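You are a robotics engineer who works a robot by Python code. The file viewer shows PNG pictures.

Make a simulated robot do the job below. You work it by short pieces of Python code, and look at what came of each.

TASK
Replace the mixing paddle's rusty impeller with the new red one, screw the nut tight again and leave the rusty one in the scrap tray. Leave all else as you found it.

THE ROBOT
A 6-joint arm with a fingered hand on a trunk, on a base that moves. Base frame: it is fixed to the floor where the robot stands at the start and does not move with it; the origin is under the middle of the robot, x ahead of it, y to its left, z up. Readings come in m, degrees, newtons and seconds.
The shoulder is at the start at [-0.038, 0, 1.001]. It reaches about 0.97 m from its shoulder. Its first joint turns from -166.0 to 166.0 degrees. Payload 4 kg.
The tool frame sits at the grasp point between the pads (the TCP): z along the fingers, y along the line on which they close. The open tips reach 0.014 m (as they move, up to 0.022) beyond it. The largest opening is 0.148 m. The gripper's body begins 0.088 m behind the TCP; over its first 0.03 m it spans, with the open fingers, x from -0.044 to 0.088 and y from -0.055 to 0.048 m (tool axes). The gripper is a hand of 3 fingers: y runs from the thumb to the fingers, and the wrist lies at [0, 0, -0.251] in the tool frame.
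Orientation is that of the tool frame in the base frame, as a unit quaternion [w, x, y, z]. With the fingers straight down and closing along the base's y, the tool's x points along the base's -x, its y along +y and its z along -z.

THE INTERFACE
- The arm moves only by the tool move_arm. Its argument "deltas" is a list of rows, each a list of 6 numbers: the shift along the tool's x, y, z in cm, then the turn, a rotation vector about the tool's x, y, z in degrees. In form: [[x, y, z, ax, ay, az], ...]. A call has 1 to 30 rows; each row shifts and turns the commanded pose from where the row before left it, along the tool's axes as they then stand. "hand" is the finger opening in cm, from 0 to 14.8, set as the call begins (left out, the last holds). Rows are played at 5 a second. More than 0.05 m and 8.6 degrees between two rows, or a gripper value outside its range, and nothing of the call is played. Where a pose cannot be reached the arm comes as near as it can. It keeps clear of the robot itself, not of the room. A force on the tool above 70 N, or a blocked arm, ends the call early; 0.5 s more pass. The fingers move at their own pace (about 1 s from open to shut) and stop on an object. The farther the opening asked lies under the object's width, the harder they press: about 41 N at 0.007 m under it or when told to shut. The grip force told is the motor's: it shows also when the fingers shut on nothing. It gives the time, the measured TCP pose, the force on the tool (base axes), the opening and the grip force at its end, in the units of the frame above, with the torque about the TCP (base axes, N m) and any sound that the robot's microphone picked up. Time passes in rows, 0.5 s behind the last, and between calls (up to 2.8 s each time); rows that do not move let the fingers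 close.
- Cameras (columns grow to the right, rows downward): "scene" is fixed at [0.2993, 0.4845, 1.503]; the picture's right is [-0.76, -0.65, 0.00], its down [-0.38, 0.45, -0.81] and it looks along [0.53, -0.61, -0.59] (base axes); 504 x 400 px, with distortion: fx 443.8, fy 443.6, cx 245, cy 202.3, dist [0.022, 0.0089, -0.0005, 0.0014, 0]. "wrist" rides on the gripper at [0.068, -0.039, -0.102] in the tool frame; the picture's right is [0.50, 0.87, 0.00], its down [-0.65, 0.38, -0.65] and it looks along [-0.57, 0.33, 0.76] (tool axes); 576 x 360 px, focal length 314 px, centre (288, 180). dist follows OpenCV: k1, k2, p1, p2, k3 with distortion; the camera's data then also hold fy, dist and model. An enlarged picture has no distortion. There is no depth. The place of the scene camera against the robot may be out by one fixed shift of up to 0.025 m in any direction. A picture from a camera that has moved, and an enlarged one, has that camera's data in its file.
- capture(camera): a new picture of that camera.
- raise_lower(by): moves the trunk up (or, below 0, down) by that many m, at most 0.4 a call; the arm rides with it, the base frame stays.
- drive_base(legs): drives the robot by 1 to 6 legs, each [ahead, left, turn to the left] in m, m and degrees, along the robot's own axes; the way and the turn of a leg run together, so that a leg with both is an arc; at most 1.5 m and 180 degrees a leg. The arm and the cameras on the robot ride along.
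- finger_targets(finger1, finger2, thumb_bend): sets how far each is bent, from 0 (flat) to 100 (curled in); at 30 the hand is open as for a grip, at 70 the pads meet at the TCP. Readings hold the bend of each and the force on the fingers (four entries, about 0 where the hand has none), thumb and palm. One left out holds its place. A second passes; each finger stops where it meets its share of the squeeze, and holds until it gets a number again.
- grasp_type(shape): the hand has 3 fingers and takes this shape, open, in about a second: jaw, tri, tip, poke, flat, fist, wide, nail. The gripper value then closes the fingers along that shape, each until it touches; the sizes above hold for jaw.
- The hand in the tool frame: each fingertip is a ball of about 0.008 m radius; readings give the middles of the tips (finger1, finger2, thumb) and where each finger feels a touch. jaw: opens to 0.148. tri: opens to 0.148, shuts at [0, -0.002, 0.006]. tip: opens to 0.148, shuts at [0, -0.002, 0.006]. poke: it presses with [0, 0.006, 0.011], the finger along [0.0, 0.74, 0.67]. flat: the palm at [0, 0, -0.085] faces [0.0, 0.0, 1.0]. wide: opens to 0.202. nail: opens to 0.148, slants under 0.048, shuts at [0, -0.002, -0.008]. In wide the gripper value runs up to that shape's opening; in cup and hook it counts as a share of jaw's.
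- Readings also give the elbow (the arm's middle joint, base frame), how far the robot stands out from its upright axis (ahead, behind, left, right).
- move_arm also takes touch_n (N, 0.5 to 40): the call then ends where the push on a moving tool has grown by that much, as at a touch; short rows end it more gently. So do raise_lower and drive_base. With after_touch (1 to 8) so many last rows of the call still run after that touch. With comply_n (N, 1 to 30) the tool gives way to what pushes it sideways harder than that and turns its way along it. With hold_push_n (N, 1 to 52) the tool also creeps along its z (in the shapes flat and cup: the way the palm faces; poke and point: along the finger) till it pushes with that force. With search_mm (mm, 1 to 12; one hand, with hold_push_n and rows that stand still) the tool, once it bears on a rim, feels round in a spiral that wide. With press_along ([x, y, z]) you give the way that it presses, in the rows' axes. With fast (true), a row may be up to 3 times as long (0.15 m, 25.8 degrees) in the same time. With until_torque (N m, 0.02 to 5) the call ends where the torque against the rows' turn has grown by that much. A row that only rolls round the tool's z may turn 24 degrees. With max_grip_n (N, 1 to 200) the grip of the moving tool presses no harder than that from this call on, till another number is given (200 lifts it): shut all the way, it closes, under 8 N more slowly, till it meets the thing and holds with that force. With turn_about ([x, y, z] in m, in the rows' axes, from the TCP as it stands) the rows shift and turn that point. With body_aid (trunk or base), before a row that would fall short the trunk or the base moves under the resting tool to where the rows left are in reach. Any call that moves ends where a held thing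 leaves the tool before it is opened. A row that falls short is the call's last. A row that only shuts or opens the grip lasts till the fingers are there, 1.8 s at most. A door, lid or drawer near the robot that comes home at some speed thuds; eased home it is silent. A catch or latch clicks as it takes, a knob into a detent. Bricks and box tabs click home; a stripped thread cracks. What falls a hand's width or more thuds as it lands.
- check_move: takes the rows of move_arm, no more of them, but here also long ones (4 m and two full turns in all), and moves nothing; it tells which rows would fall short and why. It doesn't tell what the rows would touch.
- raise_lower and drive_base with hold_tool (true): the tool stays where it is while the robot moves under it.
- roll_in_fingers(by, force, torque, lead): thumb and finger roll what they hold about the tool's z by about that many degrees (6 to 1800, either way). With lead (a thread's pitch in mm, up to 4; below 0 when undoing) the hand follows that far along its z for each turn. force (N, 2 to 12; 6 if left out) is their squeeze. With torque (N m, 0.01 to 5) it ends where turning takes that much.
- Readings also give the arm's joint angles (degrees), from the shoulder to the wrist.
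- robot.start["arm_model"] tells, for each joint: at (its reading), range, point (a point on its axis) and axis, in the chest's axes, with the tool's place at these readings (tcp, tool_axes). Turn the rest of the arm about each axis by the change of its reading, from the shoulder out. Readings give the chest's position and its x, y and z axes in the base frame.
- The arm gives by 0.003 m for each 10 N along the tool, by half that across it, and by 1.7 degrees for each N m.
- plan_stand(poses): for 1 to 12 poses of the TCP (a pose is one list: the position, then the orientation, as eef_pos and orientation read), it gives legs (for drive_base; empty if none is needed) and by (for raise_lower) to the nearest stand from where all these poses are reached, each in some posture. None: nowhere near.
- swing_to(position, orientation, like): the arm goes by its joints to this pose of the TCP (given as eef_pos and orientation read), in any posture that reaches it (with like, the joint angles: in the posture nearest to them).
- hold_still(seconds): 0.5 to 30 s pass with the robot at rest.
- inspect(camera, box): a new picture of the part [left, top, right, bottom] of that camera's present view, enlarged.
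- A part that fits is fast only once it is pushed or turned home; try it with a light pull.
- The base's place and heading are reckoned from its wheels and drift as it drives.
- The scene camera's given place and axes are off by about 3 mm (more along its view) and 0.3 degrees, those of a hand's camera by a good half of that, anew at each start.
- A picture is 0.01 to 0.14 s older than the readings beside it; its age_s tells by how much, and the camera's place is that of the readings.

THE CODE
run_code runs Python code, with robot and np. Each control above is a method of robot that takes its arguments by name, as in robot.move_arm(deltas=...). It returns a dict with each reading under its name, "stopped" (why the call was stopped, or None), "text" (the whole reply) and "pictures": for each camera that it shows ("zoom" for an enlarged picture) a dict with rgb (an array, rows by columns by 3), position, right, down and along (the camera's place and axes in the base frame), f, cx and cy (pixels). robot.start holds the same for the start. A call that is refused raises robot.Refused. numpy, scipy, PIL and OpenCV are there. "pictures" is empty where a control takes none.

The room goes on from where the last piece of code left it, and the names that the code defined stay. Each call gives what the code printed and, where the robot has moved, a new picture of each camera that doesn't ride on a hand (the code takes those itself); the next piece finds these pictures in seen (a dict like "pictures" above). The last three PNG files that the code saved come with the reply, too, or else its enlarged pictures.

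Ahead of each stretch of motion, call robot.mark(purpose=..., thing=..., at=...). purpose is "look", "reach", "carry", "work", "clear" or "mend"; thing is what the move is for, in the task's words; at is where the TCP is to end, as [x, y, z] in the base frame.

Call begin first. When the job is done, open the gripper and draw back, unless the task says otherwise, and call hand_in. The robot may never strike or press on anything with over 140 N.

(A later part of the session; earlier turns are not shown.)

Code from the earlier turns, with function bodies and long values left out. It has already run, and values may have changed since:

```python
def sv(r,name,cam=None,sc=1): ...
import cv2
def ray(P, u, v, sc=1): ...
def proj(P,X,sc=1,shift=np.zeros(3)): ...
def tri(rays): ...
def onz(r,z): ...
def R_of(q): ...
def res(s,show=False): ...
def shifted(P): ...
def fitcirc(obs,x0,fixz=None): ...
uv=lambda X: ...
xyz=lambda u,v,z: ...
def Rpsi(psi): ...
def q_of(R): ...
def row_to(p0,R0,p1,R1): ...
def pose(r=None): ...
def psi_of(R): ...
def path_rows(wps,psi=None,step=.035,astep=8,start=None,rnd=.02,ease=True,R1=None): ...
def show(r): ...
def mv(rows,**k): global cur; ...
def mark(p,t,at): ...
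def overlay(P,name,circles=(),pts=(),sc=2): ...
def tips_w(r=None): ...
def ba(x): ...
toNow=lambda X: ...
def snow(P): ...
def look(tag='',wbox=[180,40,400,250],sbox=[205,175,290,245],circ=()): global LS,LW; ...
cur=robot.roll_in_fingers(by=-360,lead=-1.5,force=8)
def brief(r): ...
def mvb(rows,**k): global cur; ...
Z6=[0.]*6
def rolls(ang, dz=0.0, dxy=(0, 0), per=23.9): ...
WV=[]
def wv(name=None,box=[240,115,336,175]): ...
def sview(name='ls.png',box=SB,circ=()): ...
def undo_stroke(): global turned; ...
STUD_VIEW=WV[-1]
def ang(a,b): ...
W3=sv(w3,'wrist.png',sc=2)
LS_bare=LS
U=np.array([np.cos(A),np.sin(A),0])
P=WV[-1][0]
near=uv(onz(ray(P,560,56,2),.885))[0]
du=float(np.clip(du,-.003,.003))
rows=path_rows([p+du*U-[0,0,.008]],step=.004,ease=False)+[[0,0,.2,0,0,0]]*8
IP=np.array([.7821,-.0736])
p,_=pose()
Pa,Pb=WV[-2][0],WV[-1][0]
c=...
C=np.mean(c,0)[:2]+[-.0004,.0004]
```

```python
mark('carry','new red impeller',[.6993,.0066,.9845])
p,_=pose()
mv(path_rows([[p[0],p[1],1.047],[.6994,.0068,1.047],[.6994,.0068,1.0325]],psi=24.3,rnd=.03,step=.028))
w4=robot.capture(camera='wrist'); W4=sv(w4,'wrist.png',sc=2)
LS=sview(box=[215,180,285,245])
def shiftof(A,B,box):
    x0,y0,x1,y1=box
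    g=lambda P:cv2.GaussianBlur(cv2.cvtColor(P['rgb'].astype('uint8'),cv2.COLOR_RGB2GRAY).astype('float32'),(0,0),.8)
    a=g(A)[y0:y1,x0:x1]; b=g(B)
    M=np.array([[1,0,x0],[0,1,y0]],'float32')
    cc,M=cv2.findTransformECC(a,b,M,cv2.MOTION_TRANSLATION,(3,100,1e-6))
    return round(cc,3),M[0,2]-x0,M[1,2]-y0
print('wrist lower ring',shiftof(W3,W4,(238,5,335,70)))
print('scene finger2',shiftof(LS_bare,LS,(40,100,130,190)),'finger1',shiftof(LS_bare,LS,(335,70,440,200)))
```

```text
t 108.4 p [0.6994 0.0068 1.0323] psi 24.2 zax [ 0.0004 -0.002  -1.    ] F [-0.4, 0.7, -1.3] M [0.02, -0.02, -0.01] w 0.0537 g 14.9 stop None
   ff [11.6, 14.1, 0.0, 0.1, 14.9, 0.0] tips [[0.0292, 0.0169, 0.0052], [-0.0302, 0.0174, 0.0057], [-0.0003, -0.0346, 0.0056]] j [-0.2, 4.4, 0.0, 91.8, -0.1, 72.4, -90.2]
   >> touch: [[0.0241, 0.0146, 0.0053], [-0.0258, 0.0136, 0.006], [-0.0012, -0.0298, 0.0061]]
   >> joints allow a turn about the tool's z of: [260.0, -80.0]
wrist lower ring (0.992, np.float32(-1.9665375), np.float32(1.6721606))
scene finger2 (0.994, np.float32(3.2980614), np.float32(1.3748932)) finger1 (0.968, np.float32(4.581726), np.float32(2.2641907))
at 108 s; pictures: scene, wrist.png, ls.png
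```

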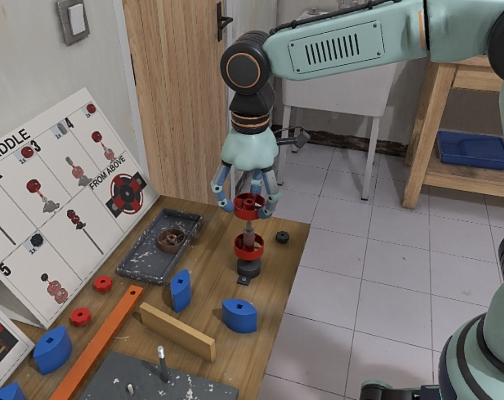

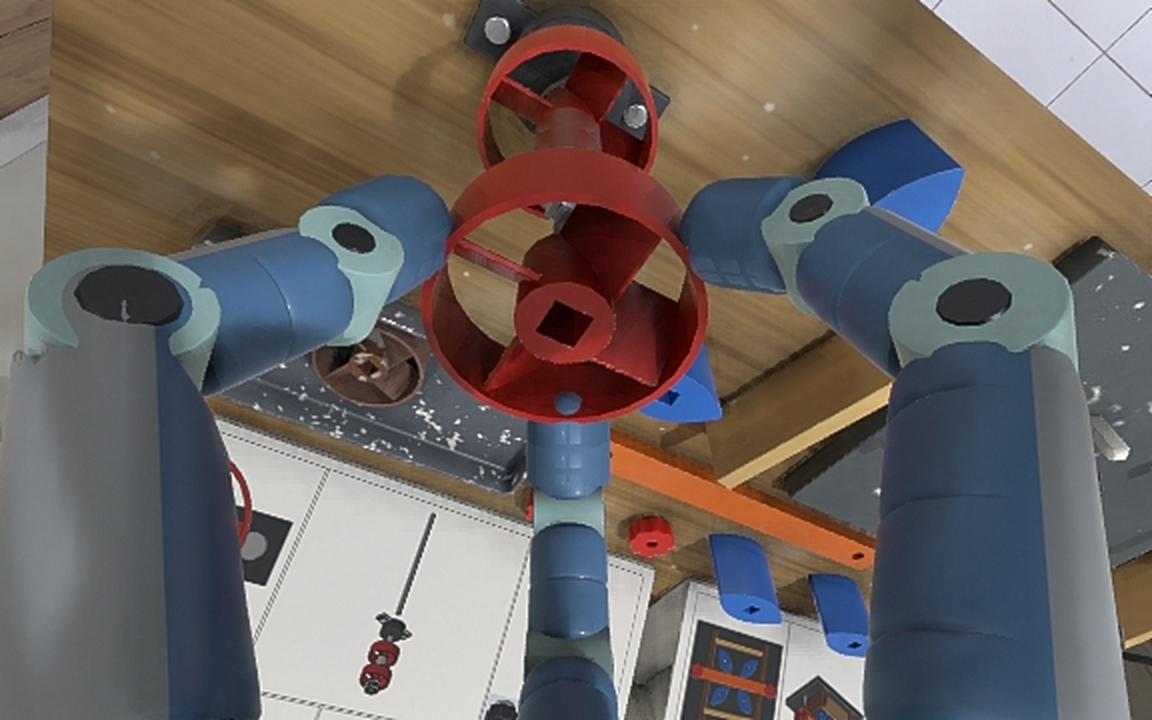

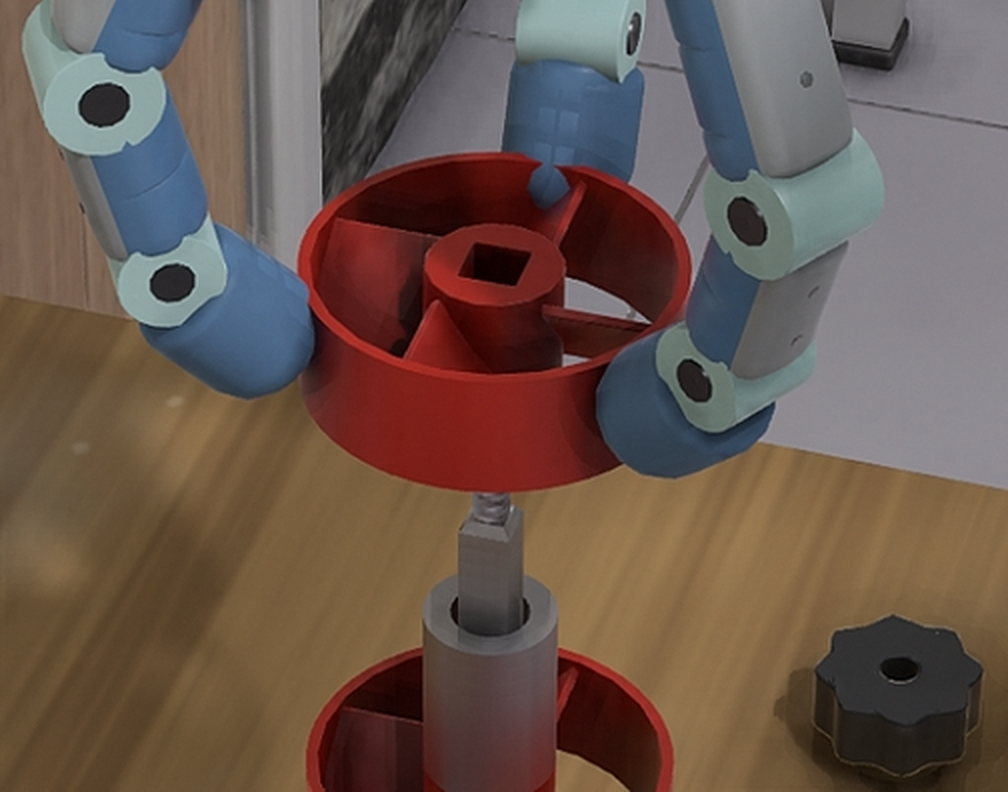

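```python
p,R=pose()
d=R.T@np.array([.10,.015,-.5])
rows=[[float(d[0]),float(d[1]),float(d[2]),0,0,0]]+[[0,0,.4,0,0,0]]*4+[[0,0,.25,0,0,0]]*12
mv(rows,touch_n=5)
wv('z1.png',box=[170,90,406,240]); wv('z2.png',box=[240,135,336,195]); LS=sview(box=[205,190,290,260])
```

```text
t 112.5 p [0.6983 0.0063 0.9866] psi 24.2 zax [ 0.  0. -1.] F [-0.6, 0.5, 0.9] M [-0.05, 0.02, -0.01] w 0.0537 g 14.6 stop stopped in row 17: the force on the tool changed by as much as was asked; the commanded pose now lies on the row's line, as far along as the tool got
   ff [12.5, 13.7, 0.0, 0.0, 15.0, 0.1] tips [[0.0292, 0.0169, 0.0052], [-0.0298, 0.0159, 0.0064], [-0.0003, -0.0346, 0.0056]] j [0.0, 6.4, 0.0, 97.0, 0.0, 65.2, -90.4]
   >> touch: [[0.0248, 0.0124, 0.0049], [-0.0263, 0.0132, 0.0065], [-0.0008, -0.0295, 0.006]]
   >> joints allow a turn about the tool's z of: [260.0, -80.0]
   >> stopped in row 17: the force on the tool changed by as much as was asked; the commanded pose now lies on the row's line, as far along as the tool got
at 113 s; pictures: scene, z1.png, z2.png, ls.png
```

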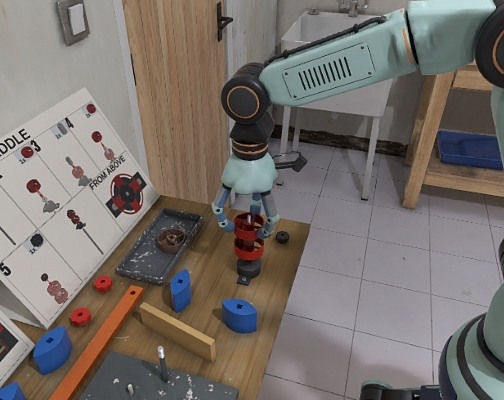

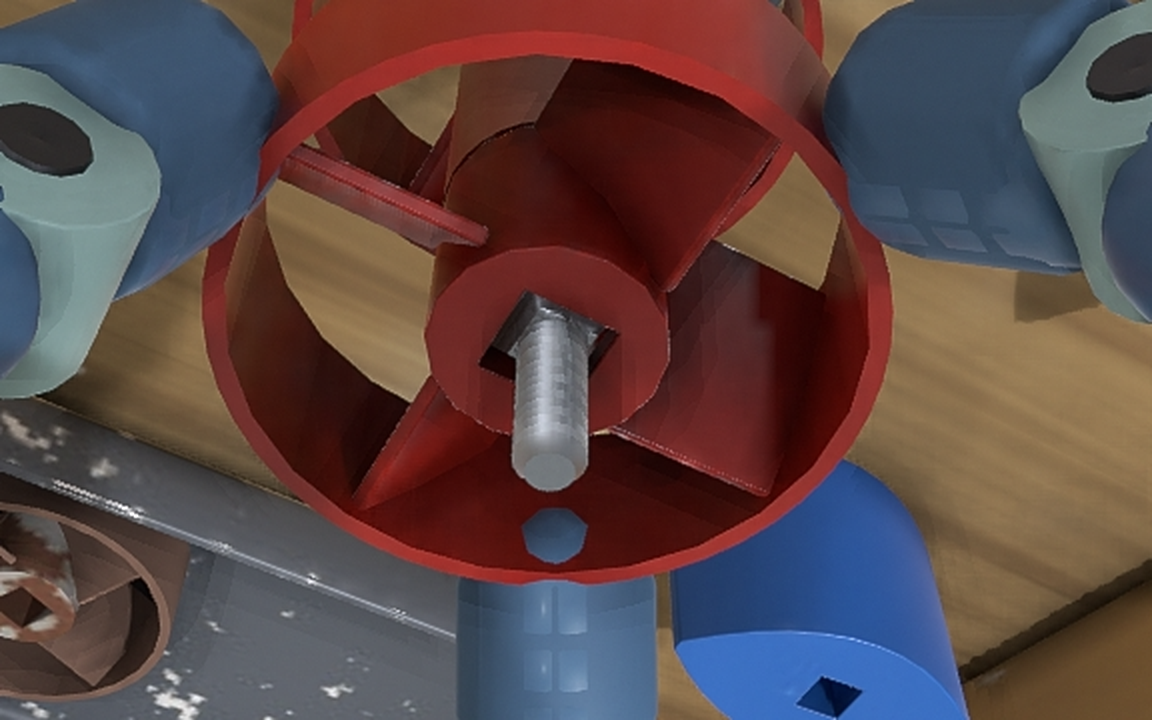

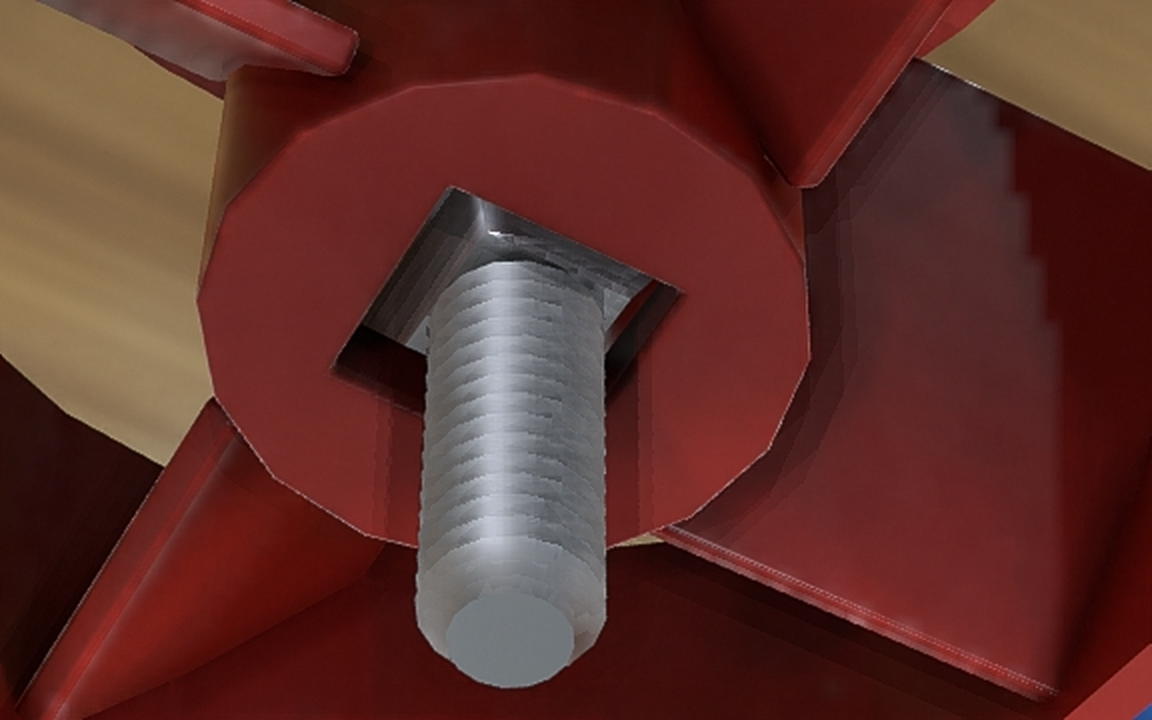

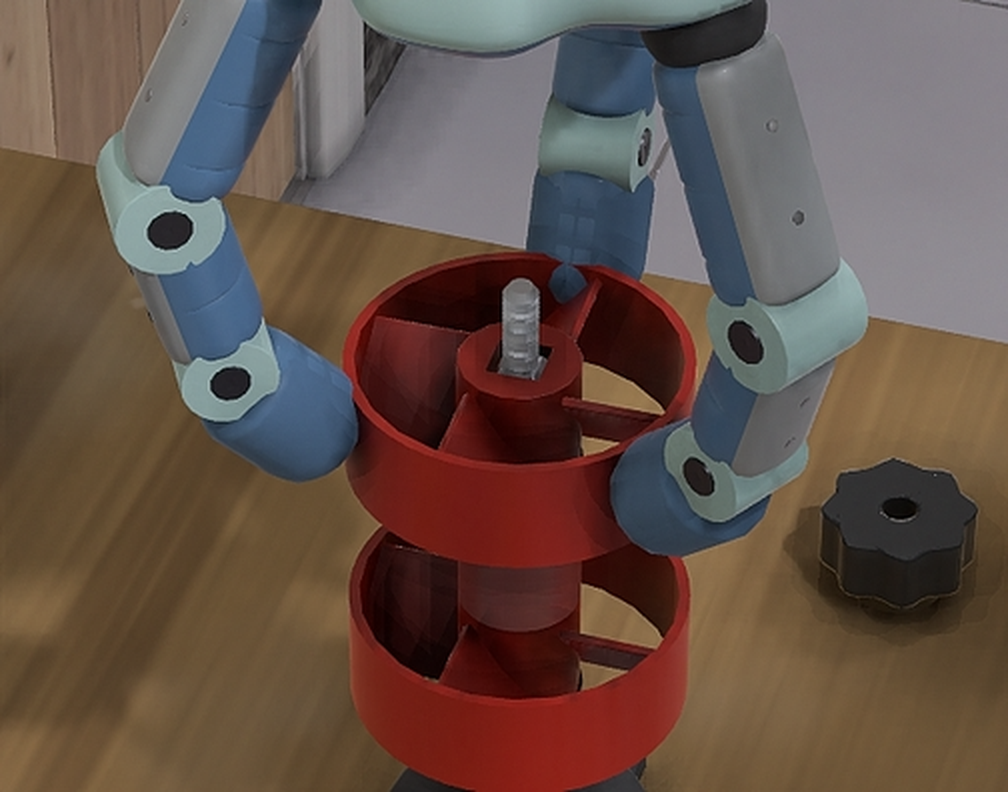

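```python
p,_=pose()
mark('clear','new red impeller',[p[0],p[1],1.03])
mvb([Z6,[0,0,-1.5,0,0,0],[0,0,-3,0,0,0]],hand=7.0)
NPs=np.array([.7016,-.1077])
mark('reach','nut',[*NPs,.88])
p,_=pose()
mv(path_rows([[p[0],p[1],1.045],[*NPs,1.045],[*NPs,.905]],psi=24,rnd=.035,step=.03),hand=4.0)
print(cur['bend'])
wv('z1.png',box=[160,40,416,200]); LS=sview(box=[235,205,315,275])
```

```text
t 114 [0.7    0.0074 1.0309] psi 24 j7 -90.3 F [0.2, -0.4, -0.3] M [0.02, 0.01, 0.02] w 0.0714 g 0.0 [51.0, 51.0, 50.0] None []
t 116.8 p [ 0.7016 -0.1086  0.9034] psi 24.2 zax [ 0.  0. -1.] F [0.5, 0.2, 0.5] M [0.0, 0.01, 0.03] w 0.0388 g 0.0 stop None
   ff [0.0, 0.0, 0.0, 0.0, 0.0, 0.0] tips [[0.0242, 0.0148, 0.0061], [-0.0246, 0.0142, 0.0059], [0.0002, -0.0281, 0.0064]] j [14.8, 7.8, 0.0, 110.3, 3.8, 51.0, -107.4]
   >> joints allow a turn about the tool's z of: [280.0, -60.0]
[59.0, 59.0, 59.0]
at 117 s; pictures: scene, z1.png, ls.png
```

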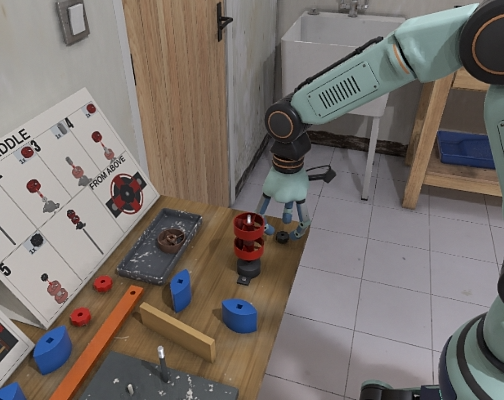

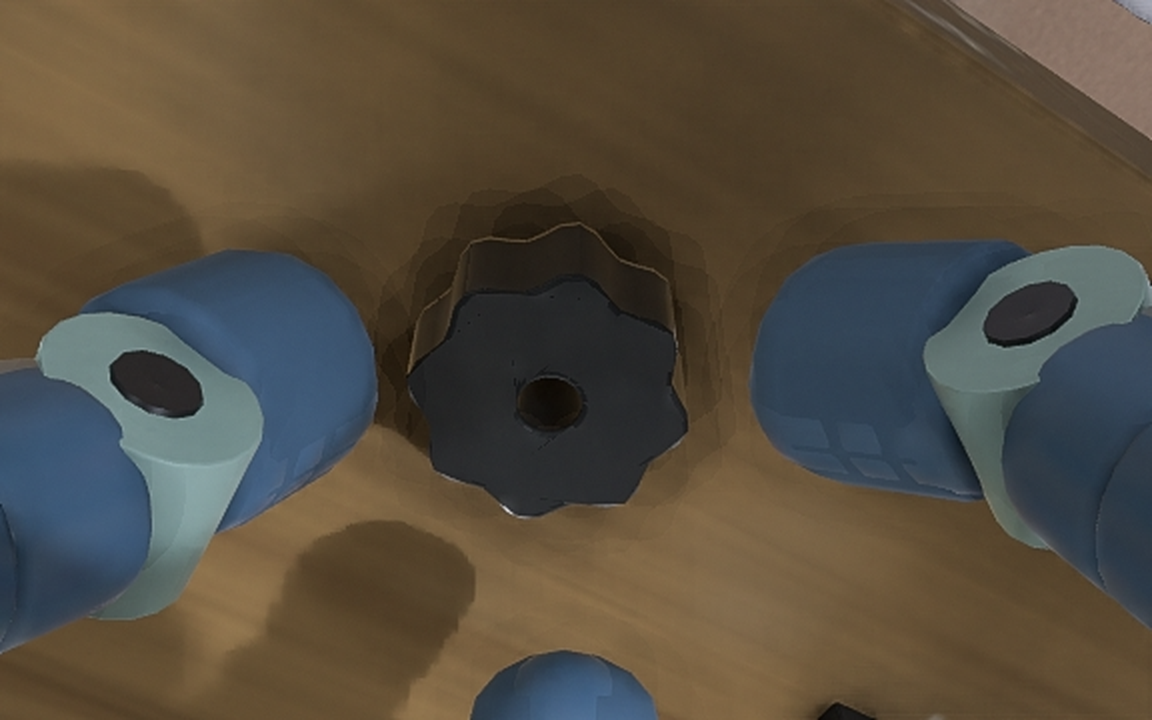

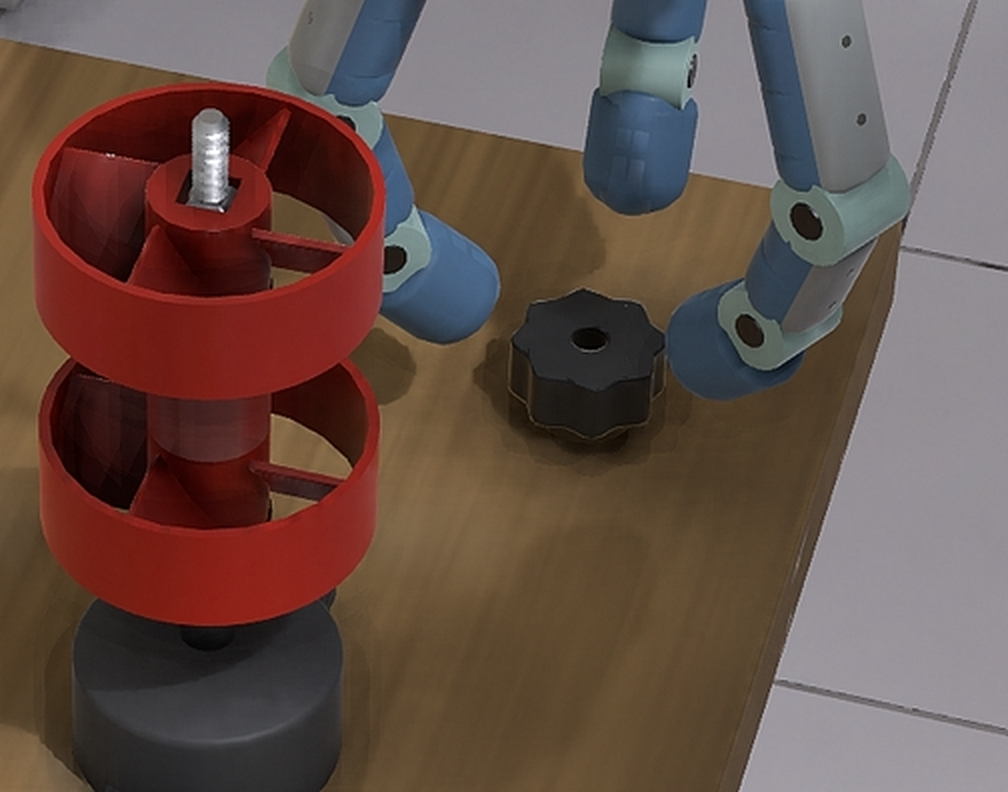

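```python
P=WV[-1][0]; Cn=onz(ray(P,550,402,2),.880); print(Cn)
Cn=Cn[:2]+[-.0006,.0005]
mv(path_rows([[*Cn,.8800]],psi=24,step=.009),touch_n=4)
mv([Z6]*3,hand=0,max_grip_n=12)
wv('z1.png',box=[160,40,416,200]); wv('z2.png'); LS=sview(box=[235,205,315,275])
```

```text
[ 0.703  -0.1087  0.88  ]
t 118.1 p [ 0.7032 -0.1077  0.8792] psi 23.9 zax [ 0.002   0.0004 -1.    ] F [-0.4, 0.3, 0.0] M [-0.02, -0.02, 0.0] w 0.0388 g 0.0 stop None
   ff [0.1, 0.1, 0.0, 0.0, 0.1, 0.1] tips [[0.0242, 0.0148, 0.0061], [-0.0246, 0.0142, 0.0059], [0.0002, -0.0281, 0.0064]] j [14.6, 9.9, 0.0, 111.7, 3.9, 47.5, -107.0]
   >> joints allow a turn about the tool's z of: [280.0, -60.0]
t 119.3 p [ 0.7031 -0.1078  0.8792] psi 23.8 zax [ 0.002   0.0004 -1.    ] F [-0.4, 0.0, 0.3] M [-0.02, -0.02, 0.02] w 0.0252 g 12.3 stop None
   ff [10.6, 11.0, 0.1, 0.0, 11.6, 0.1] tips [[0.0163, 0.0096, 0.006], [-0.0156, 0.0095, 0.0046], [0.0, -0.0211, 0.0048]] j [14.6, 9.9, 0.0, 111.7, 3.9, 47.4, -106.9]
   >> mean force: [0.12, 0.13, 0.27]
   >> touch: [[0.0132, 0.0062, 0.0058], [-0.0118, 0.0062, 0.0055], [0.0002, -0.015, 0.0056]]
   >> joints allow a turn about the tool's z of: [280.0, -60.0]
at 119 s; pictures: scene, z1.png, z2.png, ls.png
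```

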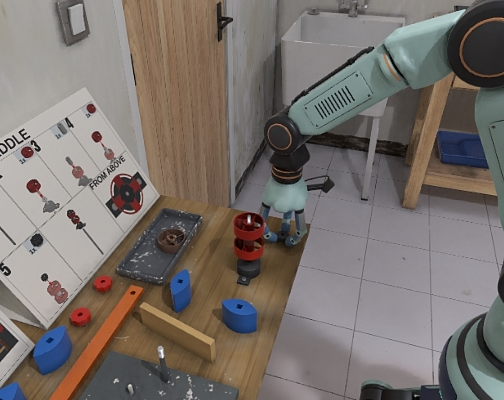

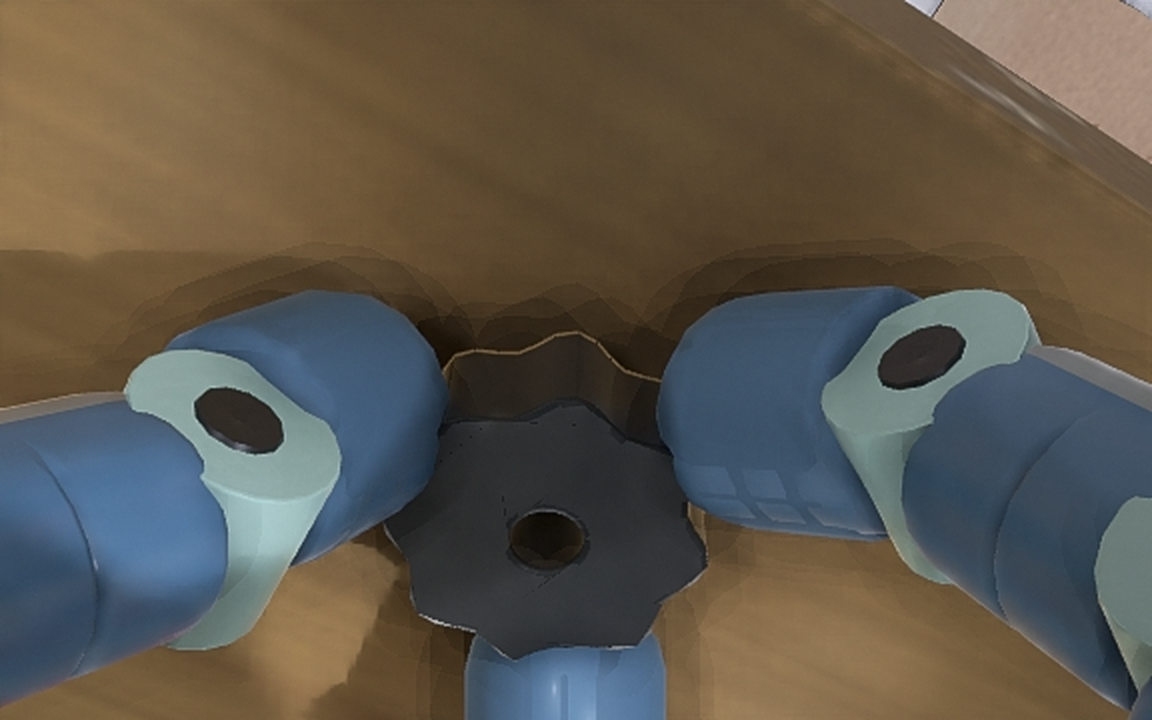

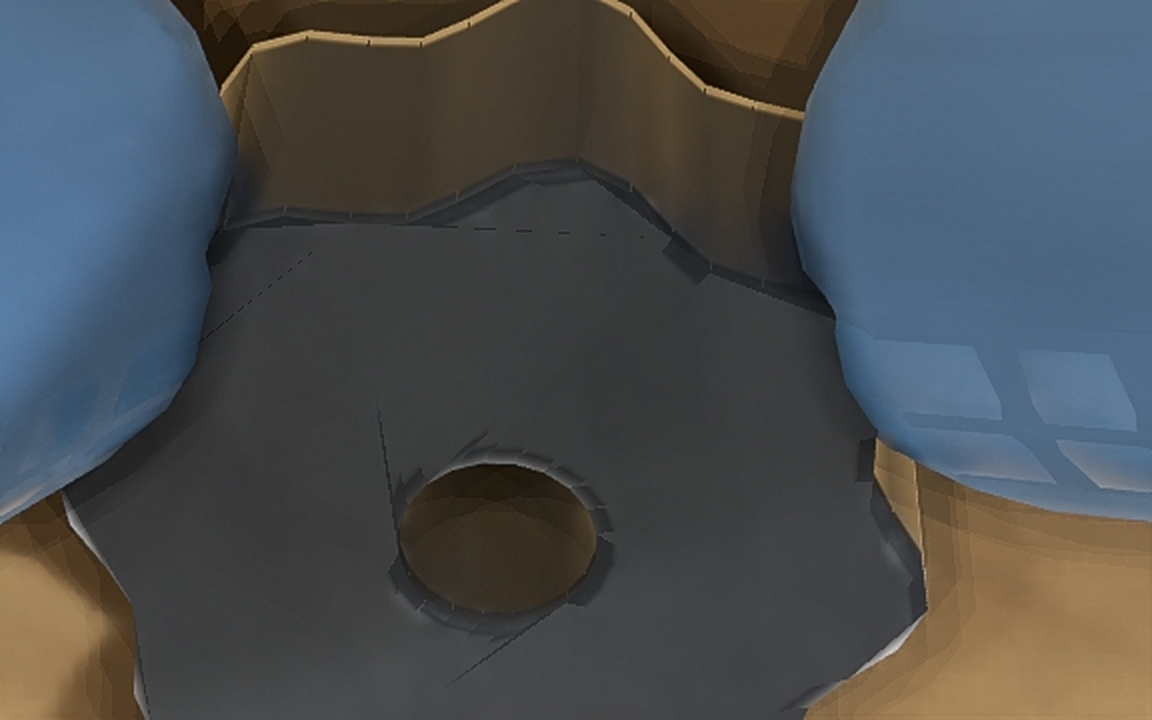

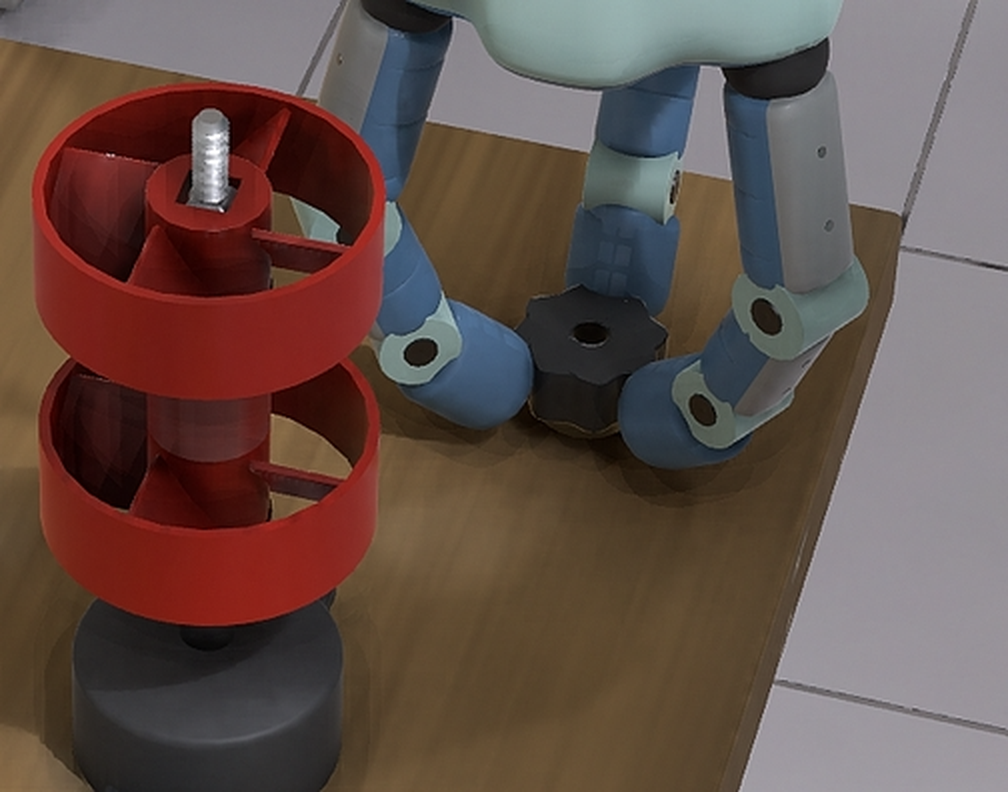

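```python
mark('carry','nut',[.6994,.006,1.008])
p,_=pose()
mv(path_rows([[p[0],p[1],1.05],[.6995,.0058,1.05],[.6995,.0058,1.036]],psi=95.4,rnd=.035,step=.028))
P=wv('z1.png',box=[200,80,376,190]); overlay(STUD_VIEW[0],'z2.png'); LS=sview(box=[215,185,285,240])
```

```text
t 122.5 p [0.699  0.0053 1.0366] psi 95.4 zax [ 0.0001 -0.0028 -1.    ] F [0.3, -0.3, 1.3] M [0.03, 0.03, -0.01] w 0.0255 g 11.8 stop None
   ff [9.4, 10.8, 0.0, 0.1, 12.6, 0.0] tips [[0.0166, 0.0088, 0.0054], [-0.0167, 0.0086, 0.0055], [0.0003, -0.021, 0.0067]] j [0.0, 4.3, 0.0, 91.0, -0.1, 73.4, -161.6]
   >> touch: [[0.0128, 0.0055, 0.0061], [-0.0133, 0.0046, 0.0056], [0.0001, -0.0161, 0.0053]]
   >> joints allow a turn about the tool's z of: [330.0, -10.0]
at 123 s; pictures: scene, z1.png, z2.png, ls.png
```

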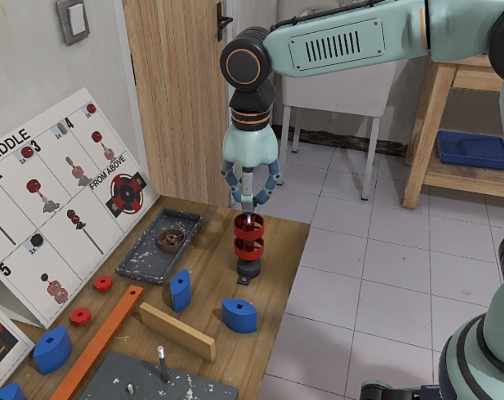

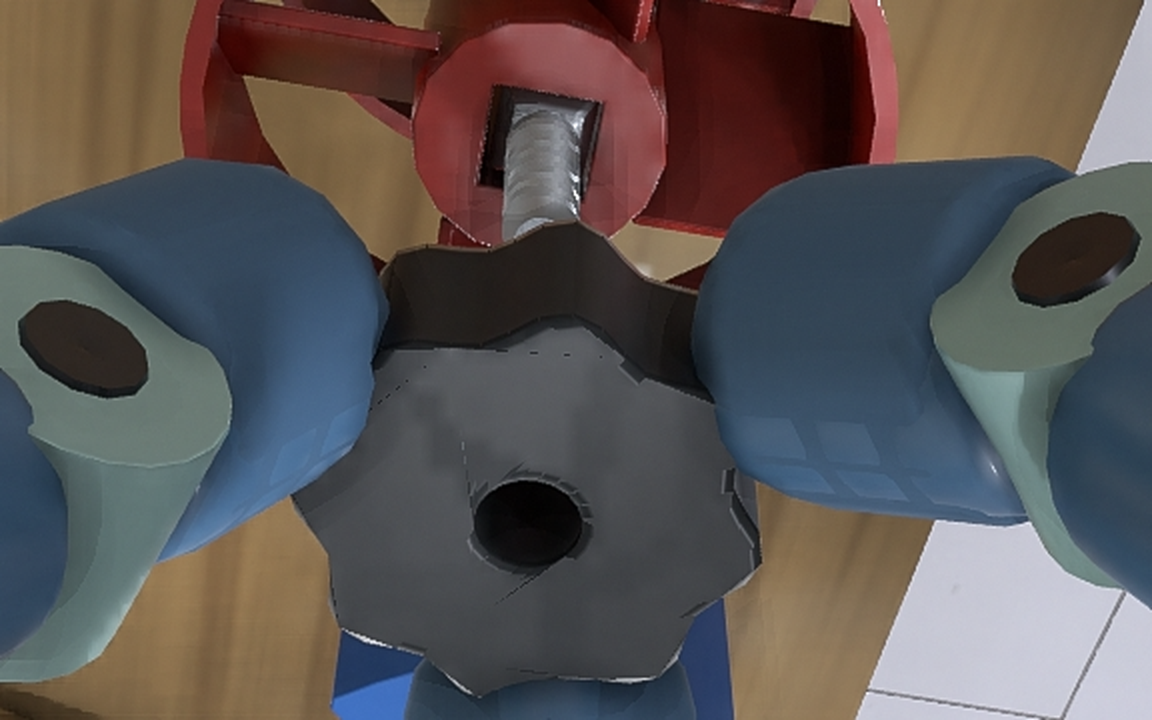

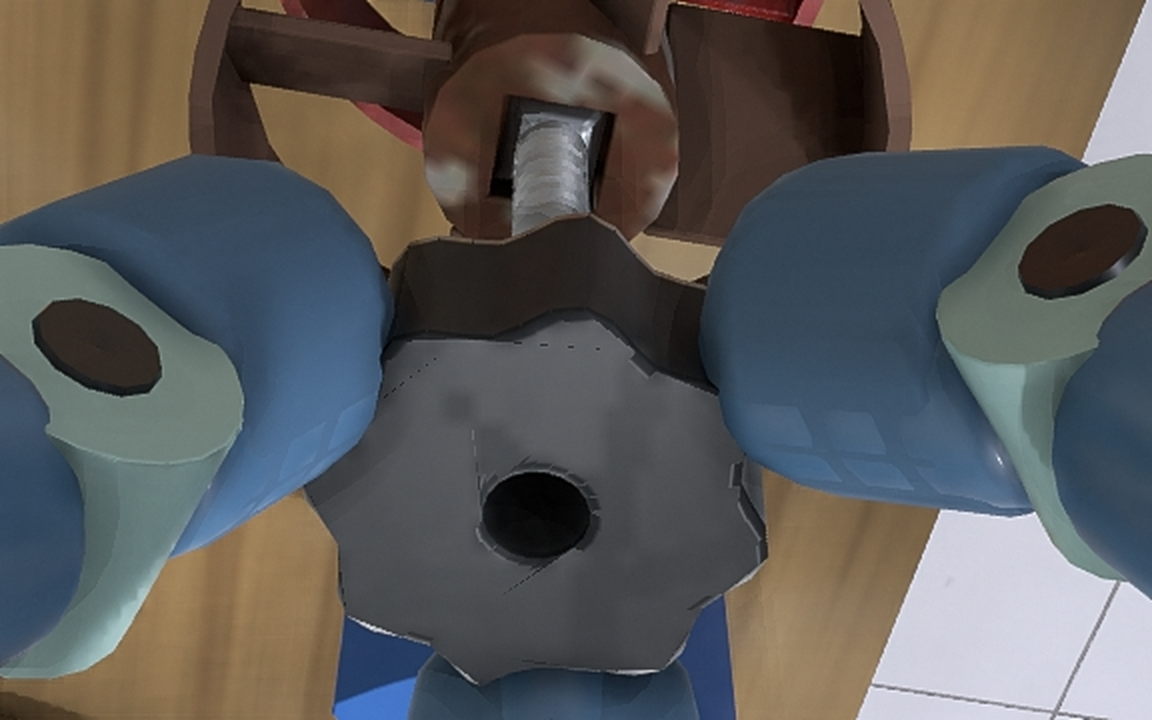

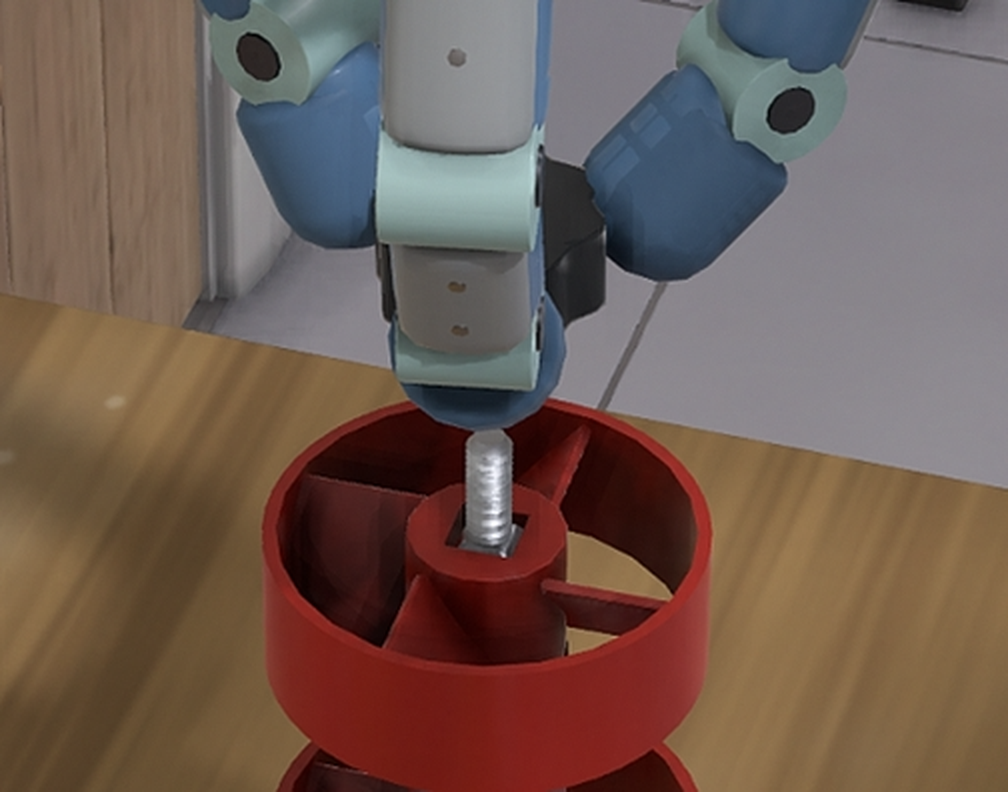

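```python
mv([[0,0,.5,0,0,0]]*3+[[0,0,.2,0,0,0]]*10,touch_n=3)
P=wv('z1.png'); LS=sview(box=[205,175,290,245])
```

```text
t 125.4 p [0.6977 0.0041 1.0091] psi 95.4 zax [ 0.0028  0.0001 -1.    ] F [0.0, 0.6, 0.9] M [0.02, -0.02, -0.01] w 0.0255 g 11.8 stop stopped in row 12: the force on the tool changed by as much as was asked; the commanded pose now lies on the row's line, as far along as the tool got
   ff [9.3, 9.7, 0.1, 0.0, 13.0, 0.1] tips [[0.0166, 0.0088, 0.0054], [-0.0167, 0.0086, 0.0055], [0.0003, -0.021, 0.0067]] j [0.0, 5.2, 0.0, 94.8, -0.1, 68.6, -161.5]
   >> touch: [[0.0127, 0.0051, 0.0047], [-0.0132, 0.0055, 0.0054], [0.0001, -0.0167, 0.006]]
   >> joints allow a turn about the tool's z of: [330.0, -10.0]
   >> stopped in row 12: the force on the tool changed by as much as was asked; the commanded pose now lies on the row's line, as far along as the tool got
at 125 s; pictures: scene, z1.png, ls.png
```

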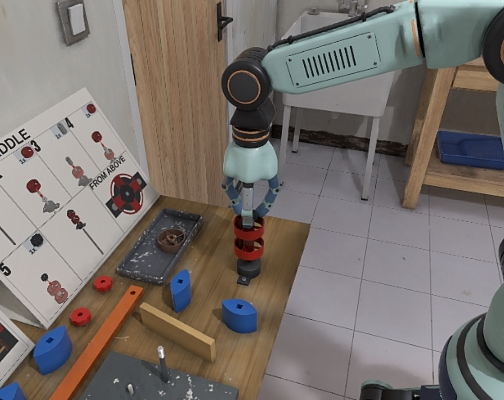

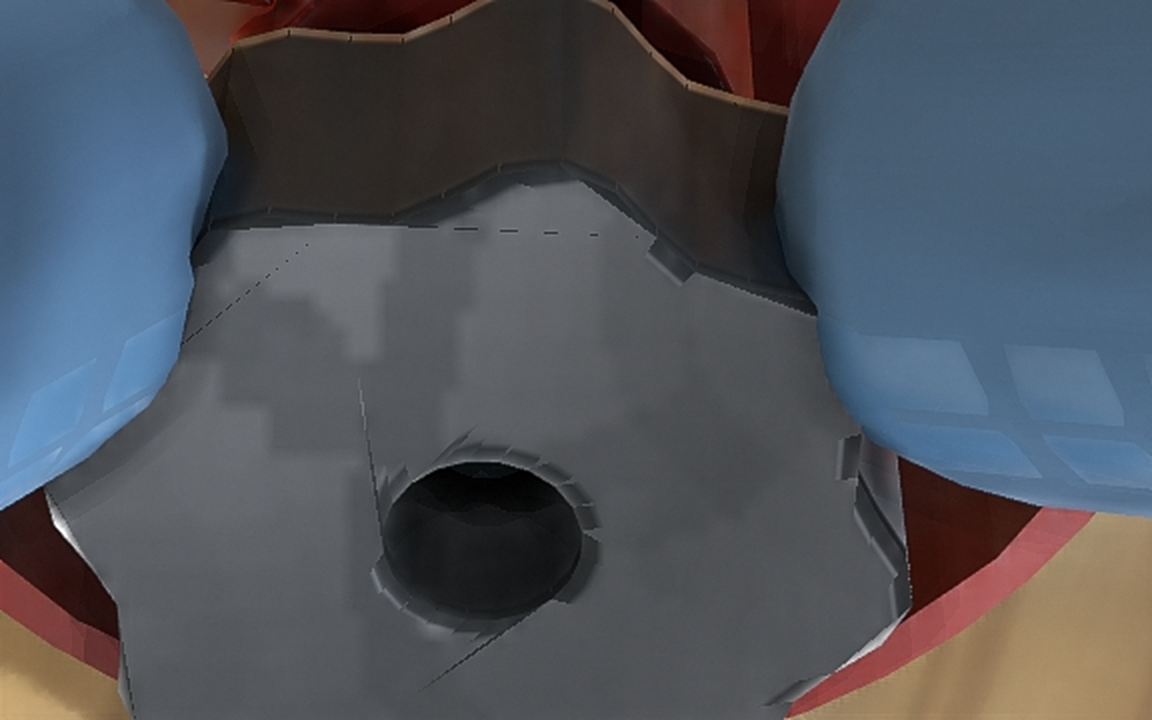

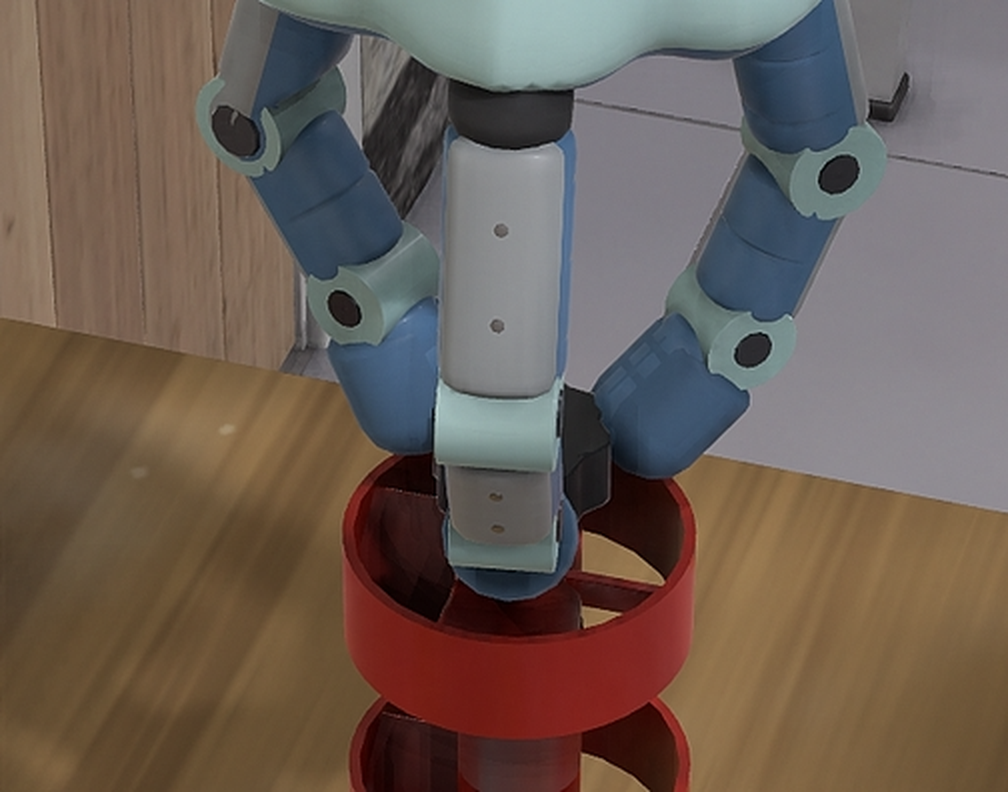

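```python
mark('work','nut',[.6994,.006,1.004])
kw=dict(turn_about=[-.0007,-.0015,0],hold_push_n=3,until_torque=.15)
try:
    mv([[0,0,0,0,0,22.5]]*14,**kw); done=315
except robot.Refused as e:
    print('refused',e)
    mv([[0,0,0,0,0,8.5]]*30,**kw); done=255
P=wv('z1.png'); LS=sview(box=[205,175,290,245])
```

```text
t 128.7 p [0.6995 0.0046 1.0076] psi 140.3 zax [-0.0038  0.0014 -1.    ] F [0.3, 0.1, 3.3] M [0.02, -0.04, 0.04] w 0.0255 g 12.3 stop None
   ff [9.9, 10.5, 0.1, 0.1, 14.7, 0.0] tips [[0.0166, 0.0088, 0.0054], [-0.0167, 0.0086, 0.0055], [-0.0001, -0.0215, 0.0051]] j [0.3, 5.6, 0.0, 94.5, 0.2, 68.9, 153.2]
   >> touch: [[0.0134, 0.0047, 0.0053], [-0.0132, 0.0048, 0.0048], [-0.0006, -0.0158, 0.0047]]
   >> joints allow a turn about the tool's z of: [20.0, -320.0]
at 129 s; pictures: scene, z1.png, ls.png
```

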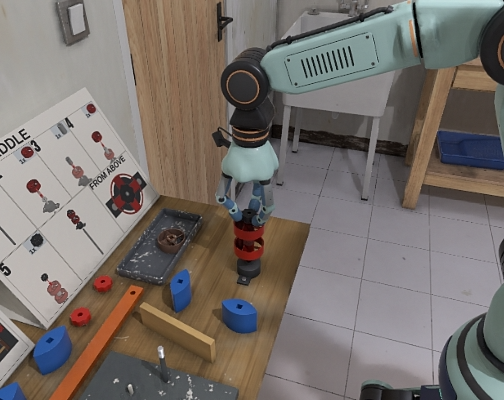

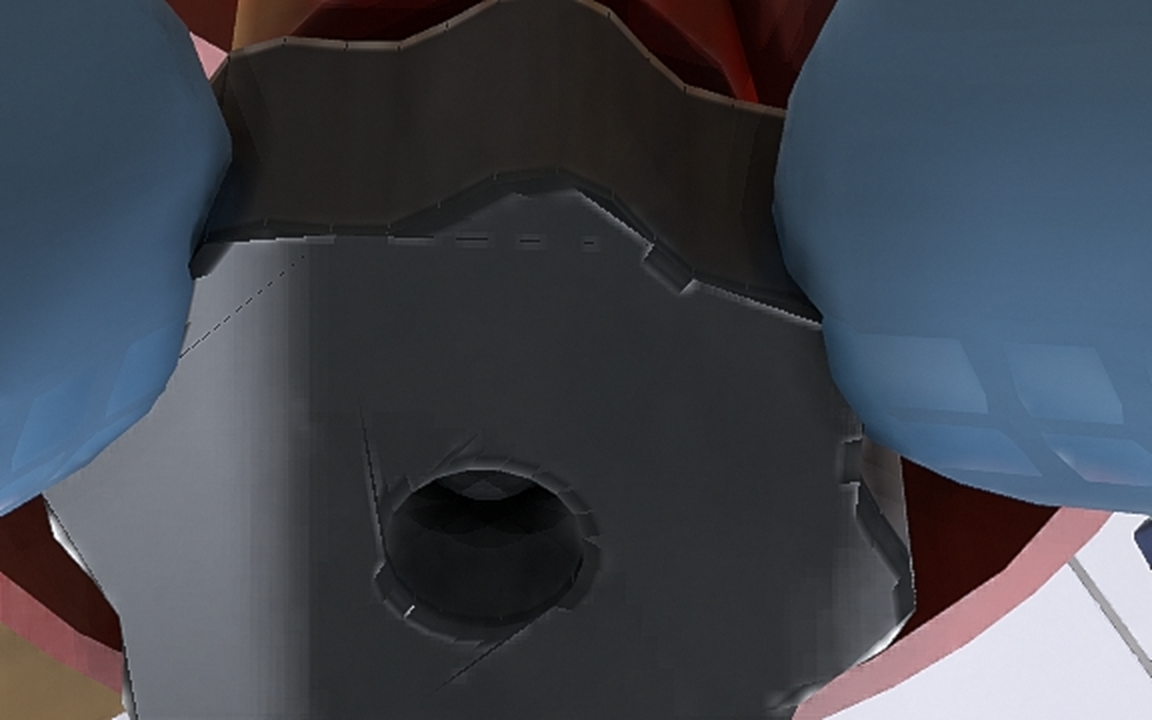

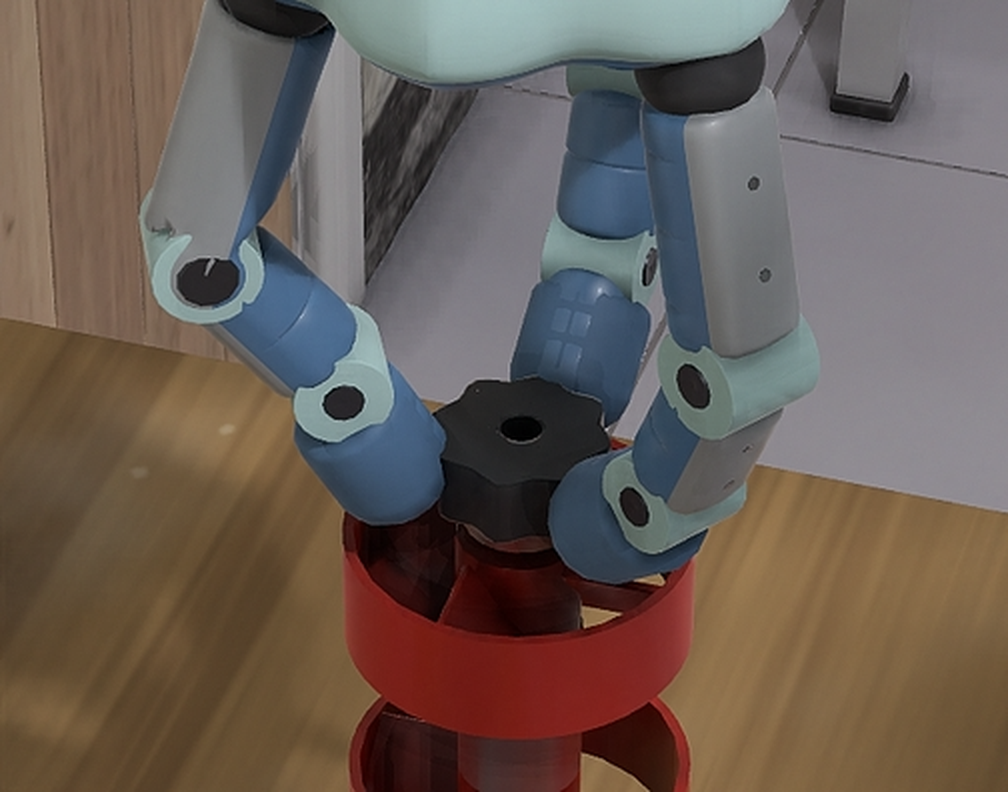

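```python
def tight_stroke(first=(0,0,-.07),tq=.15):
    mvb([[*first,0,0,0]]+rolls(-315),hand=3.7)
    mvb([Z6],hand=0,max_grip_n=14)
    r=mvb([[0,0,0,0,0,22.5]]*14,hold_push_n=2,until_torque=tq)
    print('   tips',r['fingertips'])
    return r
r=tight_stroke(first=(-.07,-.15,-.1))
if not r['stopped']: r=tight_stroke()
P=wv('z1.png'); LS=sview(box=[205,175,290,245])
```

```text
t 132 [0.6994 0.0068 1.0078] psi 96 j7 -161.9 F [0.0, 0.1, 0.6] M [0.0, -0.02, 0.01] w 0.0377 g 0.1 [60.0, 60.0, 59.0] None []
t 133 [0.6998 0.0068 1.0064] psi 96 j7 -161.8 F [-0.18, 0.0, 0.16] M [0.0, 0.01, 0.03] w 0.0264 g 14.1 [64.0, 64.0, 63.0] None []
t 136 [0.6998 0.0074 1.0057] psi 140 j7 153.3 F [-1.6, -0.8, 2.9] M [-0.06, -0.01, 0.03] w 0.026 g 14.0 [64.0, 64.0, 63.0] None []
   tips [[0.017, 0.0096, 0.0066], [-0.0172, 0.0101, 0.005], [-0.0001, -0.0195, 0.0045]]
t 140 [0.7001 0.0069 1.006 ] psi 96 j7 -161.9 F [0.1, 0.2, 0.0] M [-0.01, 0.0, 0.0] w 0.036 g 0.0 [60.0, 60.0, 61.0] None []
t 142 [0.7003 0.0071 1.0053] psi 96 j7 -161.6 F [0.21, 0.13, 0.29] M [0.01, -0.01, 0.04] w 0.024 g 14.4 [64.0, 64.0, 63.0] None []
t 145 [0.6994 0.0058 1.0031] psi 140 j7 153.4 F [-1.8, 1.8, 1.1] M [-0.02, -0.01, 0.01] w 0.0241 g 14.2 [64.0, 64.0, 63.0] None []
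   tips [[0.0172, 0.0098, 0.0057], [-0.0176, 0.0097, 0.0045], [-0.0002, -0.0187, 0.0064]]
at 145 s; pictures: scene, z1.png, ls.png
```

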